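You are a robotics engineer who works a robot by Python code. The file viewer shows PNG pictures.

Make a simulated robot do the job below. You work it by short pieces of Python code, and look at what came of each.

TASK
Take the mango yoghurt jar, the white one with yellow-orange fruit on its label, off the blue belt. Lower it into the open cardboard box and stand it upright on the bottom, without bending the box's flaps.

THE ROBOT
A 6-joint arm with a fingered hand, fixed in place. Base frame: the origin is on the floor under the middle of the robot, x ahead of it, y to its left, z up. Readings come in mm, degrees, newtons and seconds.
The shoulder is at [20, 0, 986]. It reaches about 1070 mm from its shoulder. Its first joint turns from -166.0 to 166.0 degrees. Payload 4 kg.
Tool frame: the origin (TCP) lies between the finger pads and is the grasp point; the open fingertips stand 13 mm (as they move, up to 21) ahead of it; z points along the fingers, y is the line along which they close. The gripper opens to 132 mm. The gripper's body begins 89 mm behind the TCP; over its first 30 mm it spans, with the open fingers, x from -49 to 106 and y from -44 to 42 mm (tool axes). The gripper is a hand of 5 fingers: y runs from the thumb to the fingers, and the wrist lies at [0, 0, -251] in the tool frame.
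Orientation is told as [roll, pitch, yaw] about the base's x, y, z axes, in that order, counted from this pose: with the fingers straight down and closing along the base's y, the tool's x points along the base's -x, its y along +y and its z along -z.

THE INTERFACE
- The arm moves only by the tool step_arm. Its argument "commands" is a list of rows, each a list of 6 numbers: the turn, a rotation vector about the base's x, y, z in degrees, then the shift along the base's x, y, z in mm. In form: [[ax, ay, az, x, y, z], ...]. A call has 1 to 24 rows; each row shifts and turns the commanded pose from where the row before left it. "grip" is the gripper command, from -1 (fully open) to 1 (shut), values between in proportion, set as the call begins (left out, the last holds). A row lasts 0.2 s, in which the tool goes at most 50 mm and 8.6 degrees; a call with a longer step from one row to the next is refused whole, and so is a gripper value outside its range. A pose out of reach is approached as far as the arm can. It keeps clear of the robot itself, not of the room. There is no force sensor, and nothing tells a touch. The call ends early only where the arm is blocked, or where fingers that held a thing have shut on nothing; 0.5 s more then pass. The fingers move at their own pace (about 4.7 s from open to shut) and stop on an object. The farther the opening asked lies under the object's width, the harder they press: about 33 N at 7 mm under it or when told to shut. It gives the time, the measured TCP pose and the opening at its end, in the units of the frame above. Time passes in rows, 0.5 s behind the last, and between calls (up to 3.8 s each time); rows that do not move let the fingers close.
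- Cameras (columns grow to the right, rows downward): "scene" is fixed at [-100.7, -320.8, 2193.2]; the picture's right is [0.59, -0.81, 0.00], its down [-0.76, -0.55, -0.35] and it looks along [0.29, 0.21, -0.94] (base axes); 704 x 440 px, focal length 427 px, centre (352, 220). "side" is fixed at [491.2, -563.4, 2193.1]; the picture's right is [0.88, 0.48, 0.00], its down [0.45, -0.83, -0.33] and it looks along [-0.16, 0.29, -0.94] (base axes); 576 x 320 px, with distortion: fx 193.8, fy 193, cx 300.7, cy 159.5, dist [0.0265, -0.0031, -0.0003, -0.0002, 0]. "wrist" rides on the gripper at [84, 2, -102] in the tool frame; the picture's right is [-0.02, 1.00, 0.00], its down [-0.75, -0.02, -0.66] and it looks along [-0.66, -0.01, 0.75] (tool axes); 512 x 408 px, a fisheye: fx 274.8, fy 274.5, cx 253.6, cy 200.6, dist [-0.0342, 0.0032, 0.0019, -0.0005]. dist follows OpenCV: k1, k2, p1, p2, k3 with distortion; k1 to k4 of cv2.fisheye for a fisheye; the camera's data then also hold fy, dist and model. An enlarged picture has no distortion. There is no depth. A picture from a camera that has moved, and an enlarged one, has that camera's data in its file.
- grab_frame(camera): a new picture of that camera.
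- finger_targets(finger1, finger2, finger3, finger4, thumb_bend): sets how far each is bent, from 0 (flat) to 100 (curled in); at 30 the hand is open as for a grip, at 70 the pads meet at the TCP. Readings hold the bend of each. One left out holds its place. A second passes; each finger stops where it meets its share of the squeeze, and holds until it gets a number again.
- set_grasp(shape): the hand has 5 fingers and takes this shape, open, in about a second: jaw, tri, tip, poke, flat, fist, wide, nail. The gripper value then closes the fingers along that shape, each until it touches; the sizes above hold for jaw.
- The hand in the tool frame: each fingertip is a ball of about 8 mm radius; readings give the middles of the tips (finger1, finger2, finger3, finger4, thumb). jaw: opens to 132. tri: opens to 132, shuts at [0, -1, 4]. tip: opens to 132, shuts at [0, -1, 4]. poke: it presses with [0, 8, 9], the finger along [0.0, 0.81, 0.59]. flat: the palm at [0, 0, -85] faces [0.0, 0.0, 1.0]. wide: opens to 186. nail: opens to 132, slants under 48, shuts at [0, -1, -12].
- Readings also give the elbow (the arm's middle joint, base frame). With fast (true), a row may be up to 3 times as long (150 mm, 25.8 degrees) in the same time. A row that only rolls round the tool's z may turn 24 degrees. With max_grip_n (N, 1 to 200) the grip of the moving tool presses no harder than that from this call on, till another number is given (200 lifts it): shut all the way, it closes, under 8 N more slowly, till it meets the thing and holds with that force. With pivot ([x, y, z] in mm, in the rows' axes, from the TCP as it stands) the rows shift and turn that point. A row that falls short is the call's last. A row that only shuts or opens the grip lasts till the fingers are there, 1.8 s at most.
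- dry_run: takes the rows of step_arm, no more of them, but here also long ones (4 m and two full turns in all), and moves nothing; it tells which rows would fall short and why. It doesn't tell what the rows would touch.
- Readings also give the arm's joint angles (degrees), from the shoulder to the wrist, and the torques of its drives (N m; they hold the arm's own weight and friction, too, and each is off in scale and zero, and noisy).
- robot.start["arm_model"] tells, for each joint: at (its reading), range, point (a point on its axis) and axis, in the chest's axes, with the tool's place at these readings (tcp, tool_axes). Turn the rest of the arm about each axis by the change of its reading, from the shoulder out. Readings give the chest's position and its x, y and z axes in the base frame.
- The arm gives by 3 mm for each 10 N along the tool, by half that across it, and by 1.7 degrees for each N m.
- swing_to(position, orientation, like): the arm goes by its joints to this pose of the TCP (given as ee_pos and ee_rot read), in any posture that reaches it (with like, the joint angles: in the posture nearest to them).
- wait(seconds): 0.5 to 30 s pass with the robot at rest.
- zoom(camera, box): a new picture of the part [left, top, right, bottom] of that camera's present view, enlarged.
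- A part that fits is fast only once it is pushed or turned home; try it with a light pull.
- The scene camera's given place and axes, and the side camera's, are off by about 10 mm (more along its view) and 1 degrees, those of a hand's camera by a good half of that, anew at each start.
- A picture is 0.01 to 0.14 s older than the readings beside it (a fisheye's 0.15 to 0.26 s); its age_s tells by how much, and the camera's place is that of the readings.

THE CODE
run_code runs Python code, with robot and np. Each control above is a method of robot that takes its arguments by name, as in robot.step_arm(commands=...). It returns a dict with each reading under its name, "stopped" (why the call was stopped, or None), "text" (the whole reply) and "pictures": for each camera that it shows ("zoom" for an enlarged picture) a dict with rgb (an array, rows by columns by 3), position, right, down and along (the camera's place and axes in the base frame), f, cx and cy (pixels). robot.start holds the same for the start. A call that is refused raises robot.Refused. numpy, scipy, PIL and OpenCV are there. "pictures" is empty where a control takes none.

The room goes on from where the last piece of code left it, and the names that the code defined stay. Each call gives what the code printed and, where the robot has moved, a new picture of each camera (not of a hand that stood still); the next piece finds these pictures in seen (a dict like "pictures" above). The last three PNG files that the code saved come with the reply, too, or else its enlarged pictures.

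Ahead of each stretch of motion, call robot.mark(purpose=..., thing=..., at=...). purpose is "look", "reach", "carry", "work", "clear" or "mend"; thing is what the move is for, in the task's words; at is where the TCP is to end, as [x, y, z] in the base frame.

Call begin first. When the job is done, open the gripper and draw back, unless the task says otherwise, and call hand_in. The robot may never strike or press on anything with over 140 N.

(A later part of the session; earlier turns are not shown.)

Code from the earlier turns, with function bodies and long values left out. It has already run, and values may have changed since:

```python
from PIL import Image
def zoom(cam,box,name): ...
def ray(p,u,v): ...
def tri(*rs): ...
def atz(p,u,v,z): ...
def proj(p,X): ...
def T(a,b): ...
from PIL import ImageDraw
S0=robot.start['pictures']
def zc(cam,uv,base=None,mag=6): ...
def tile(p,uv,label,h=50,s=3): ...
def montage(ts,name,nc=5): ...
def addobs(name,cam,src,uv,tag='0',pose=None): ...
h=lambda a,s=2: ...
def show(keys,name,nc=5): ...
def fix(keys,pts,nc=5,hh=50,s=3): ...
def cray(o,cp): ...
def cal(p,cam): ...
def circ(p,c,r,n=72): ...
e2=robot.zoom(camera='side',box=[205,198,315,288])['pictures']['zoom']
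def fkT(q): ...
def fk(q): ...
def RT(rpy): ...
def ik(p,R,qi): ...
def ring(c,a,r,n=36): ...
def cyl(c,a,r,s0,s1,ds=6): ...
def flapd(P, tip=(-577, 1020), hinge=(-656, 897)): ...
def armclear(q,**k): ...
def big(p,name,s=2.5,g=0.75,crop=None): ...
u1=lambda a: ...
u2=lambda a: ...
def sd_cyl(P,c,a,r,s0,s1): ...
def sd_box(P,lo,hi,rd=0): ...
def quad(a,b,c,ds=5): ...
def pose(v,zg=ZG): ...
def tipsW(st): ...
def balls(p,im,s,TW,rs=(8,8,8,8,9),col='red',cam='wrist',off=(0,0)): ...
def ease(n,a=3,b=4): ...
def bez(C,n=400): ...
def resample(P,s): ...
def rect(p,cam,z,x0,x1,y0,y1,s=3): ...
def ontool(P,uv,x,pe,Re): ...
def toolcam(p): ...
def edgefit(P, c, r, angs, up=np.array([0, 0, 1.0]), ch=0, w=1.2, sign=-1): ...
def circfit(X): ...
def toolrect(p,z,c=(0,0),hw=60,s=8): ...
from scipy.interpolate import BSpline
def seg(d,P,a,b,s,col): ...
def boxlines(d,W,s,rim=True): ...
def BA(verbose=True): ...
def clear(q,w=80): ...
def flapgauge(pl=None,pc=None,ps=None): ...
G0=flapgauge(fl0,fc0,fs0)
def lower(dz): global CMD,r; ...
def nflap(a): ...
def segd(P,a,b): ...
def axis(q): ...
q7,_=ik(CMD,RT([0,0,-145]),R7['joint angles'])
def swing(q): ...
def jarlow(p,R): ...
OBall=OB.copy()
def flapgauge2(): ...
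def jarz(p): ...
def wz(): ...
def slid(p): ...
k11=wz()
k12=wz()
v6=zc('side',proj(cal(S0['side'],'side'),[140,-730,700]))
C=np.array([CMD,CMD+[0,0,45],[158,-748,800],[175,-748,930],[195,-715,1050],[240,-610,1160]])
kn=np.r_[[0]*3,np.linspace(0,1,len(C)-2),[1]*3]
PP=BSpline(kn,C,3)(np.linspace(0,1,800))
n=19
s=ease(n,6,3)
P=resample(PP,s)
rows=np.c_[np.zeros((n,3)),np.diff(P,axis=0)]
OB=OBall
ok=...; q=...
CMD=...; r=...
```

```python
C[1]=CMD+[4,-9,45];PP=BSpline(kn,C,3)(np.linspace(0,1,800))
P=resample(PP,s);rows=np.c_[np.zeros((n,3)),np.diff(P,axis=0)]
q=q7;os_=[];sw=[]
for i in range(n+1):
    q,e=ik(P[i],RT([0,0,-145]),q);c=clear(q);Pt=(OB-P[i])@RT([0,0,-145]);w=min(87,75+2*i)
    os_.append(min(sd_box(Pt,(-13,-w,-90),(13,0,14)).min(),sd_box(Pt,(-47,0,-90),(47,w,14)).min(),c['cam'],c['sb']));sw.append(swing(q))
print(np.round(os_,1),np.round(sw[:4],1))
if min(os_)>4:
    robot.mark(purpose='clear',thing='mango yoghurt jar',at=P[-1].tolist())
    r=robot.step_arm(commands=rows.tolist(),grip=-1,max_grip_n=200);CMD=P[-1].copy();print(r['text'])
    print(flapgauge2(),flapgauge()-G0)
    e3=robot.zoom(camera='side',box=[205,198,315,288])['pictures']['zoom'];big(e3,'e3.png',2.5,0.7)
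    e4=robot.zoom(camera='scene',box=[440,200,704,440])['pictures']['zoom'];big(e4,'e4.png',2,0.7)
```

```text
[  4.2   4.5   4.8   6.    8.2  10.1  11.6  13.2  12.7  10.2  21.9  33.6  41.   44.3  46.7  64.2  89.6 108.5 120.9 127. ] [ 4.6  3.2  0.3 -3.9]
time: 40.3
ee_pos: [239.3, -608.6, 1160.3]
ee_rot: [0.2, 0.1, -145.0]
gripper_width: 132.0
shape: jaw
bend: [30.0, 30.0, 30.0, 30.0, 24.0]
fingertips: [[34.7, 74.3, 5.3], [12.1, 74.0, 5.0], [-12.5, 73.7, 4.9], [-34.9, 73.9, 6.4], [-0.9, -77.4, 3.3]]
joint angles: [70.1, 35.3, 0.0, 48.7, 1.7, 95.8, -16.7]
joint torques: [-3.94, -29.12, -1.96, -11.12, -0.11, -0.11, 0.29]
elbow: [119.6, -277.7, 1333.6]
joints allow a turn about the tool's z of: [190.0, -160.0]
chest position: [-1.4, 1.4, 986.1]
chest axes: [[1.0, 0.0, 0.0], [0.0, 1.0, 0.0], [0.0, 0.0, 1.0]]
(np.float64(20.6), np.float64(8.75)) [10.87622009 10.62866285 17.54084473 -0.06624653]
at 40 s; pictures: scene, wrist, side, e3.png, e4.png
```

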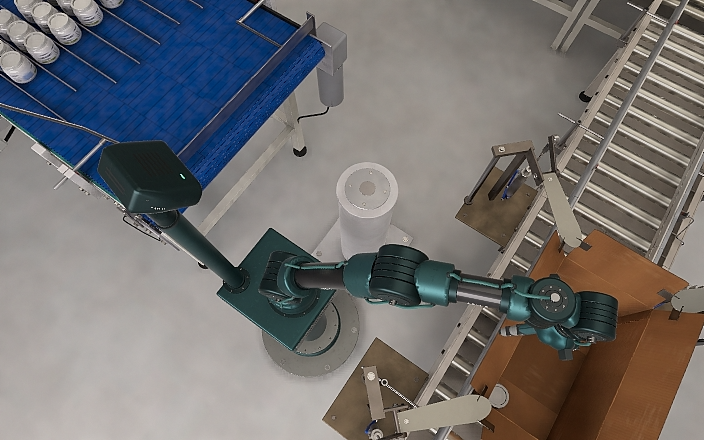

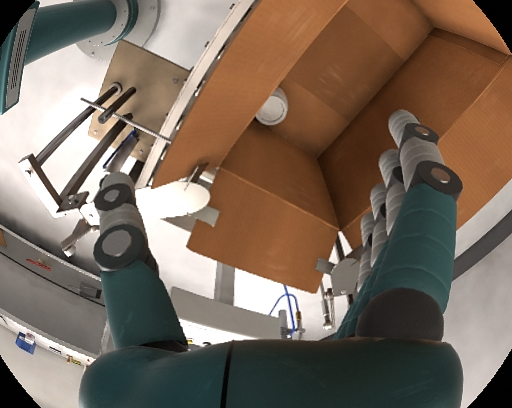

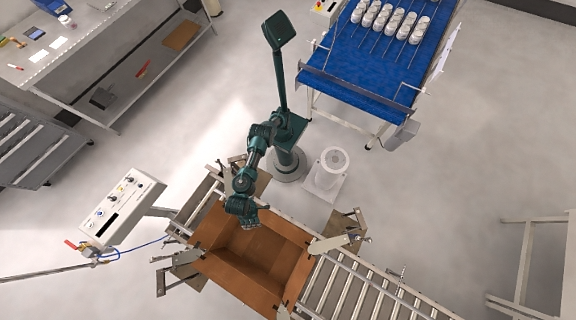

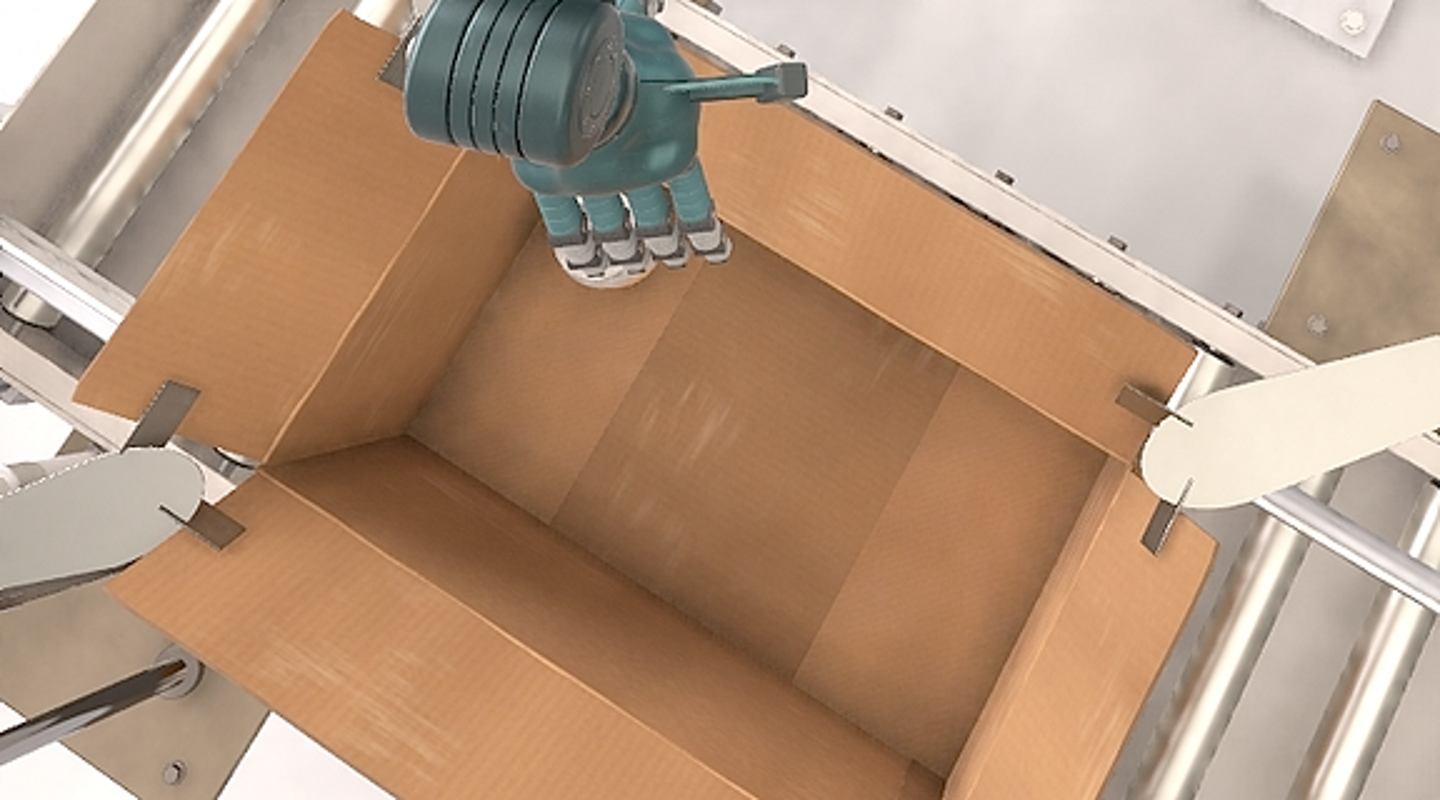

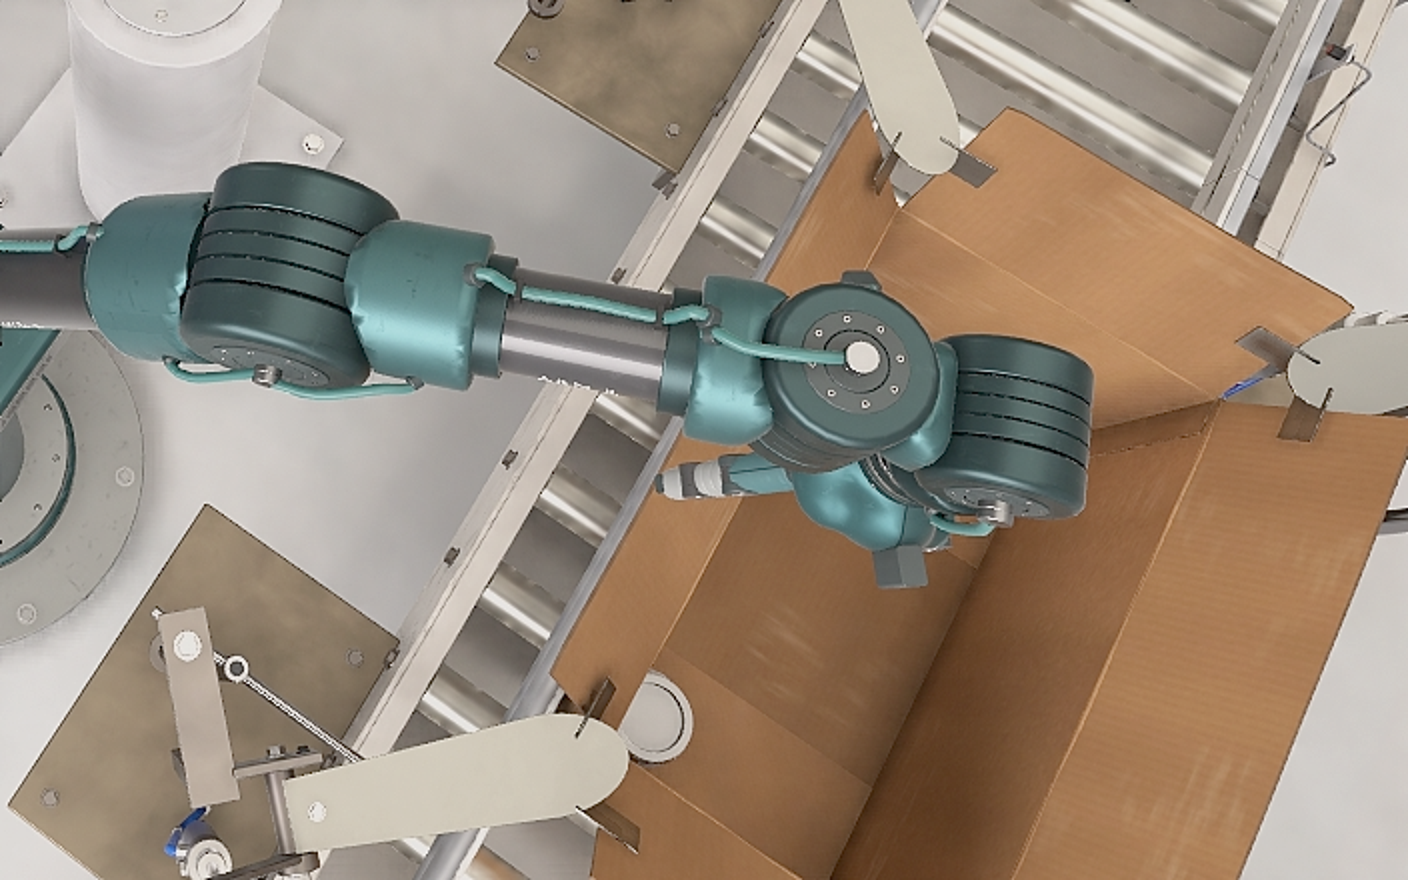

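```python
print(flapgauge()-G0)
A=np.array([240,-609.5,1015.]);B=np.array([240,-624.5,1016.])
s=ease(9,2,4);P=CMD+np.outer(s,A-CMD);P=np.r_[P,A+np.outer([.25,.55,.8,1],B-A)]
rows=np.c_[np.zeros((len(P)-1,3)),np.diff(P,axis=0)]
robot.mark(purpose='mend',thing="box's flap",at=B.tolist())
r=robot.step_arm(commands=rows.tolist());CMD=B.copy();print(r['text'])
print(tipsW(r)[4],flapgauge()-G0)
```

```text
[10.86533018 10.62923082 17.54787525 -0.05588146]
time: 43.3
ee_pos: [240.8, -624.2, 1016.5]
ee_rot: [-0.1, 0.1, -145.2]
gripper_width: 132.0
shape: jaw
bend: [30.0, 30.0, 30.0, 30.0, 27.0]
fingertips: [[34.7, 74.3, 5.3], [12.1, 74.0, 5.0], [-12.5, 73.7, 4.9], [-34.9, 73.9, 6.4], [-0.9, -77.4, 3.3]]
joint angles: [70.6, 37.2, 0.0, 68.0, -0.1, 74.8, -15.3]
joint torques: [-3.76, -29.96, -2.31, -11.49, -0.27, -0.7, 0.21]
elbow: [121.1, -291.3, 1321.4]
joints allow a turn about the tool's z of: [190.0, -150.0]
chest position: [-1.4, 1.4, 986.1]
chest axes: [[1.0, 0.0, 0.0], [0.0, 1.0, 0.0], [0.0, 0.0, 1.0]]
[ 195.88905277 -561.14890746 1013.33352747] [ 6.24155668  5.71852282  5.95326191 -0.0310518 ]
at 43 s; pictures: scene, wrist, side, 174_zoom.png, 175_zoom.png, 176_zoom.png
```

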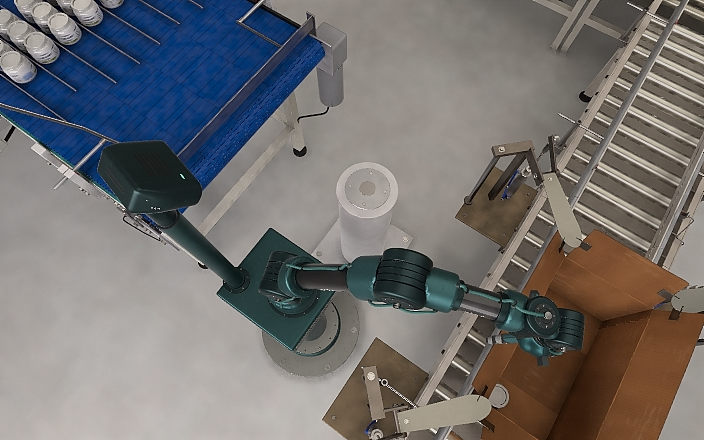

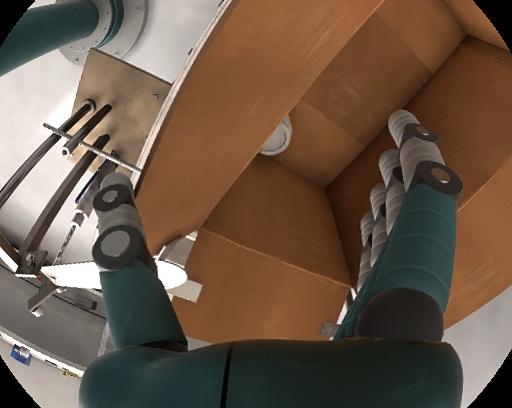

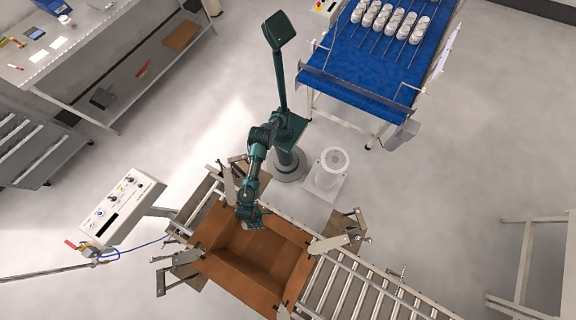

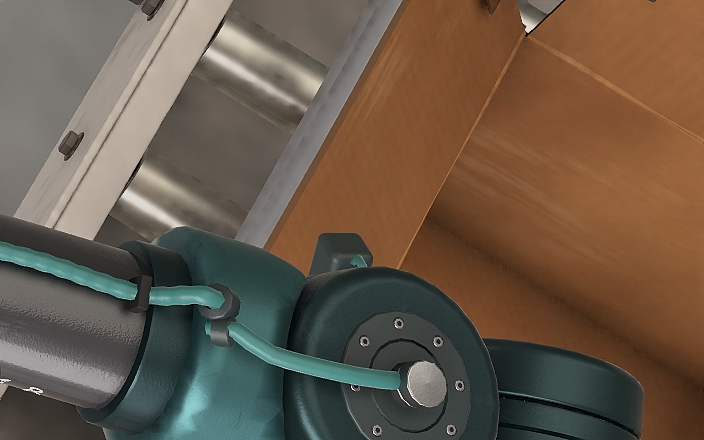

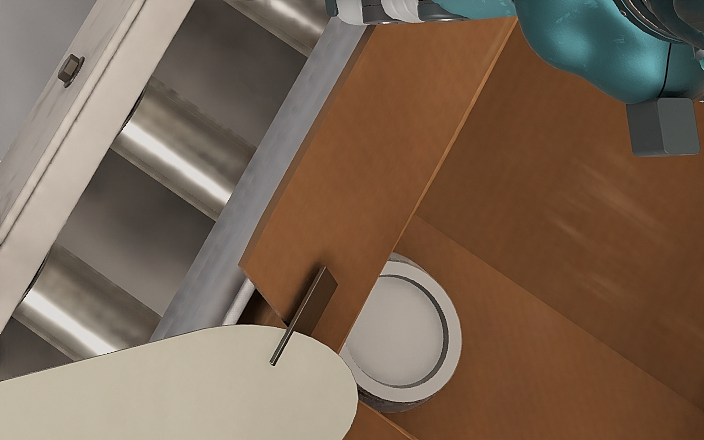

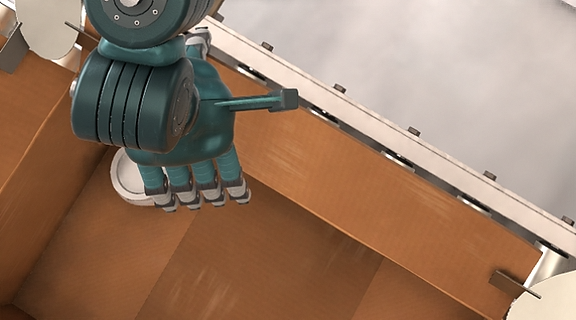

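```python
robot.mark(purpose='mend',thing="box's flap",at=(CMD+[0,-4.8,1]).tolist())
r=robot.step_arm(commands=[[0,0,0,0,-2.4,.5]]*2);CMD=CMD+[0,-4.8,1];g=flapgauge()-G0;print(r['ee_pos'],r['joint torques'],g)
if abs(g[0])<2:
    tgt=np.array([250,-570,1170.]);s=ease(9,4,2);P=resample(bez([CMD,CMD+[0,22,8],CMD+[3,30,70],tgt]),s)
    robot.mark(purpose='clear',thing="box's flap",at=tgt.tolist())
    r=robot.step_arm(commands=np.c_[np.zeros((9,3)),np.diff(P,axis=0)].tolist());CMD=tgt;print(r['text']);print(flapgauge()-G0)
    e3=robot.zoom(camera='side',box=[205,198,315,288])['pictures']['zoom']
    montage([big(e2,None,2,0.7).crop((0,0,1152,1152)),big(e3,None,2,0.7).crop((0,0,1152,1152))],'e3.png',2);Image.open('e3.png').crop((0,0,2304,640)).save('e3.png')
    ims=[]
    for cam in ['scene','side']:
        p=zc(cam,proj(cal(S0[cam],cam),[138,-726,697]));Pc=cal(p,cam);u=proj(Pc,[138,-726,697]).round().astype(int);hw=100 if cam=='scene' else 50;sc=350/hw
        im=big(p,None,sc,0.7,crop=(u[0]-hw,u[1]-hw,u[0]+hw,u[1]+hw));d=ImageDraw.Draw(im)
        d.line([tuple((a-u+hw)*sc) for a in circ(Pc,[138,-726,697],35.5)],fill='red');ims.append(im)
    montage(ims,'fin.png',2)
```

```text
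[240.4, -628.7, 1017.2] [-3.64, -29.87, -1.95, -12.34, -0.26, -0.78, 0.27] [-0.78009421 -1.37650175 -0.99720549  0.03627696]
time: 46.5
ee_pos: [251.9, -571.0, 1169.5]
ee_rot: [0.1, 0.0, -145.0]
gripper_width: 131.7
shape: jaw
bend: [30.0, 30.0, 30.0, 30.0, 30.0]
fingertips: [[34.7, 74.3, 5.3], [12.1, 74.0, 5.0], [-12.5, 73.7, 4.9], [-34.9, 73.9, 6.4], [-0.2, -76.1, 2.6]]
joint angles: [67.8, 29.7, 0.0, 56.9, 0.8, 93.2, -13.6]
joint torques: [-2.86, -25.95, -2.12, -11.88, -0.23, -0.14, 0.21]
elbow: [116.0, -241.2, 1360.2]
joints allow a turn about the tool's z of: [190.0, -170.0]
chest position: [-1.4, 1.4, 986.1]
chest axes: [[1.0, 0.0, 0.0], [0.0, 1.0, 0.0], [0.0, 0.0, 1.0]]
[-0.75973101 -0.77762575 17.74590037  0.0429353 ]
at 46 s; pictures: scene, wrist, side, fin.png
```

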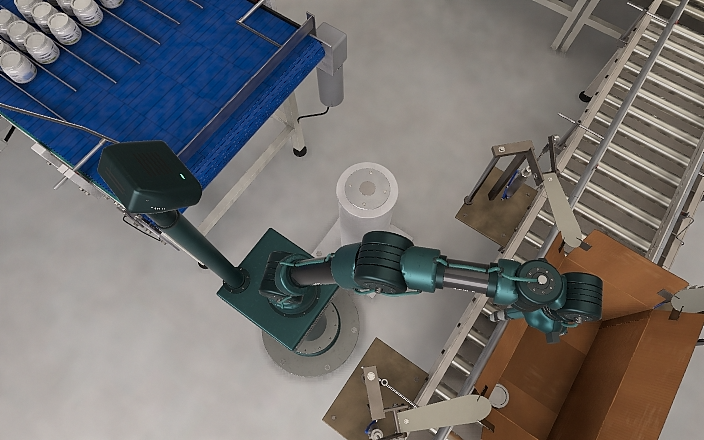

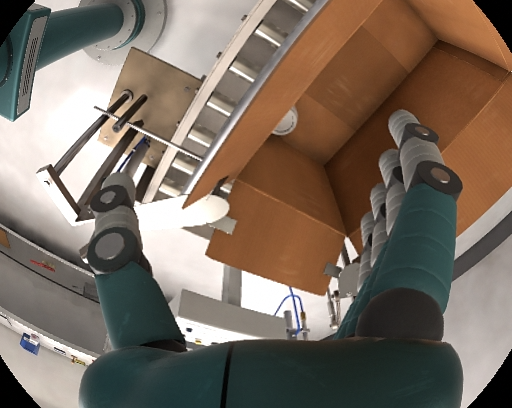

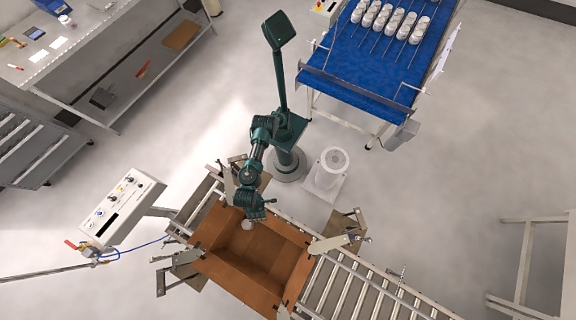

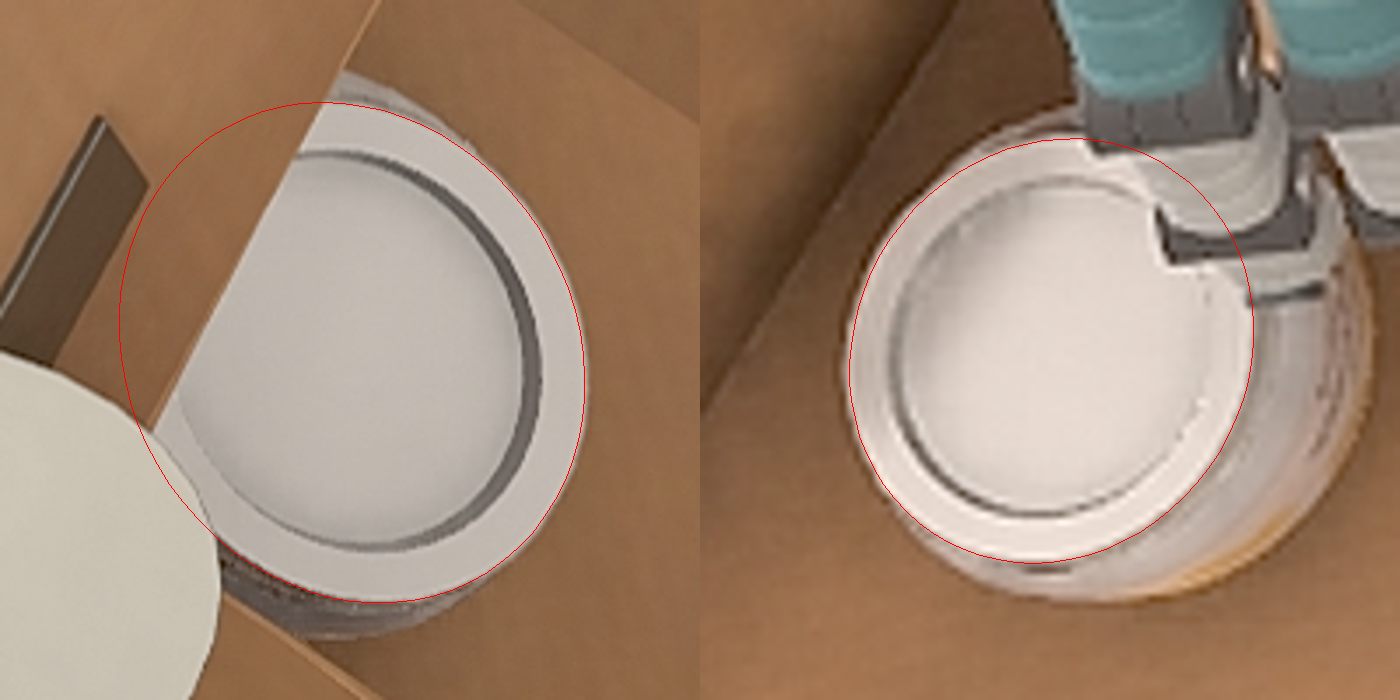

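View /workdir/runs/start0/e3.png

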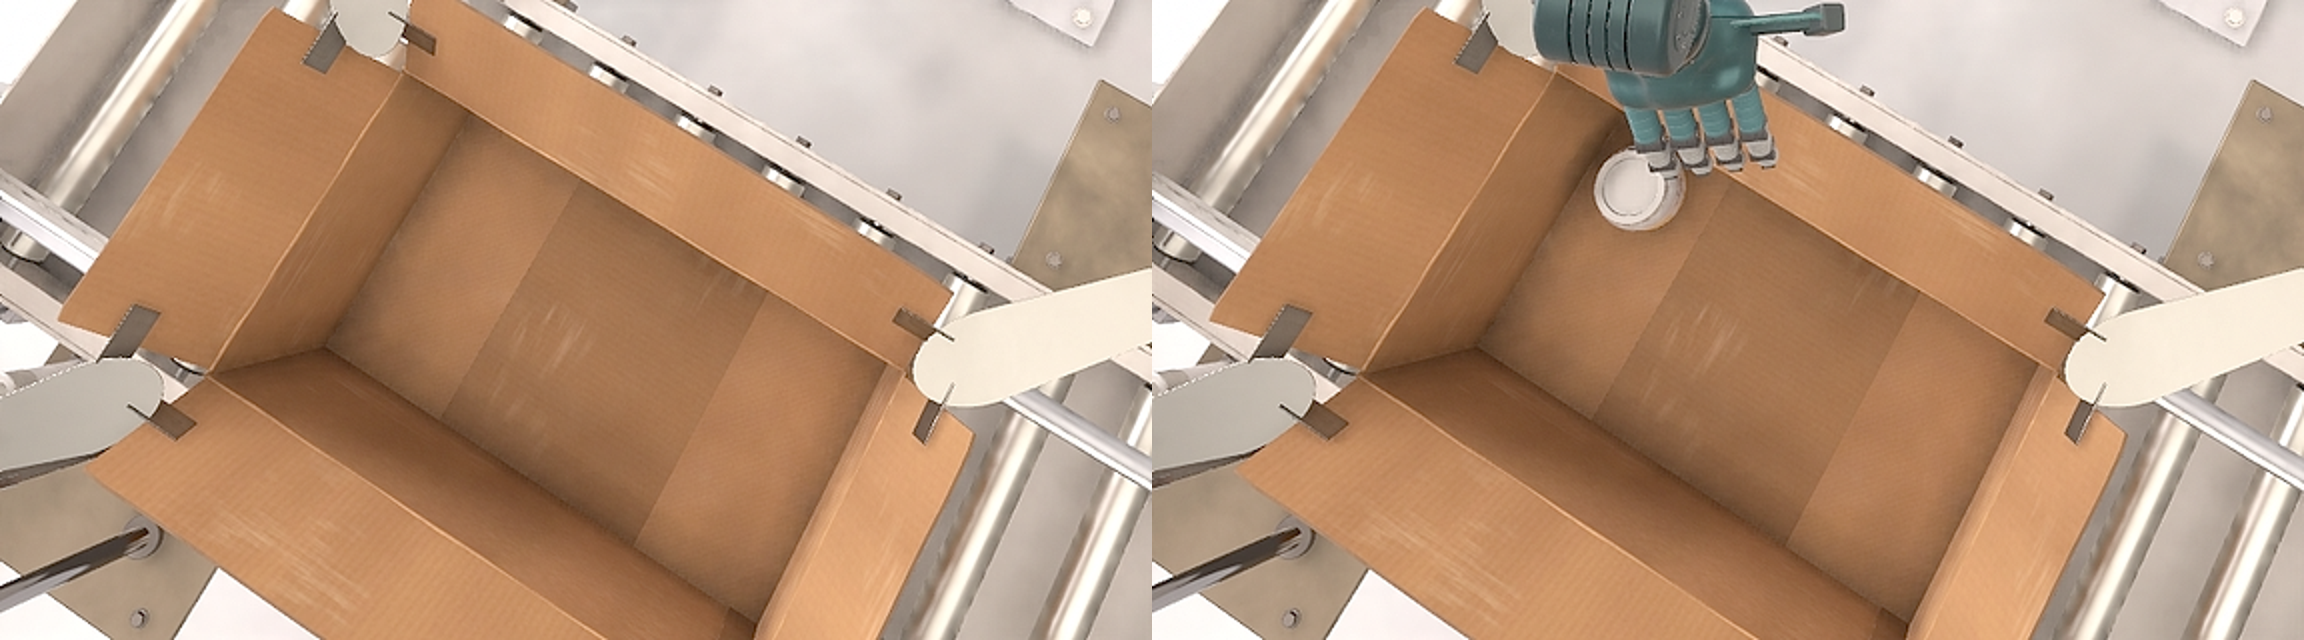

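Request:
hand_in()

```text
Handed in.
```

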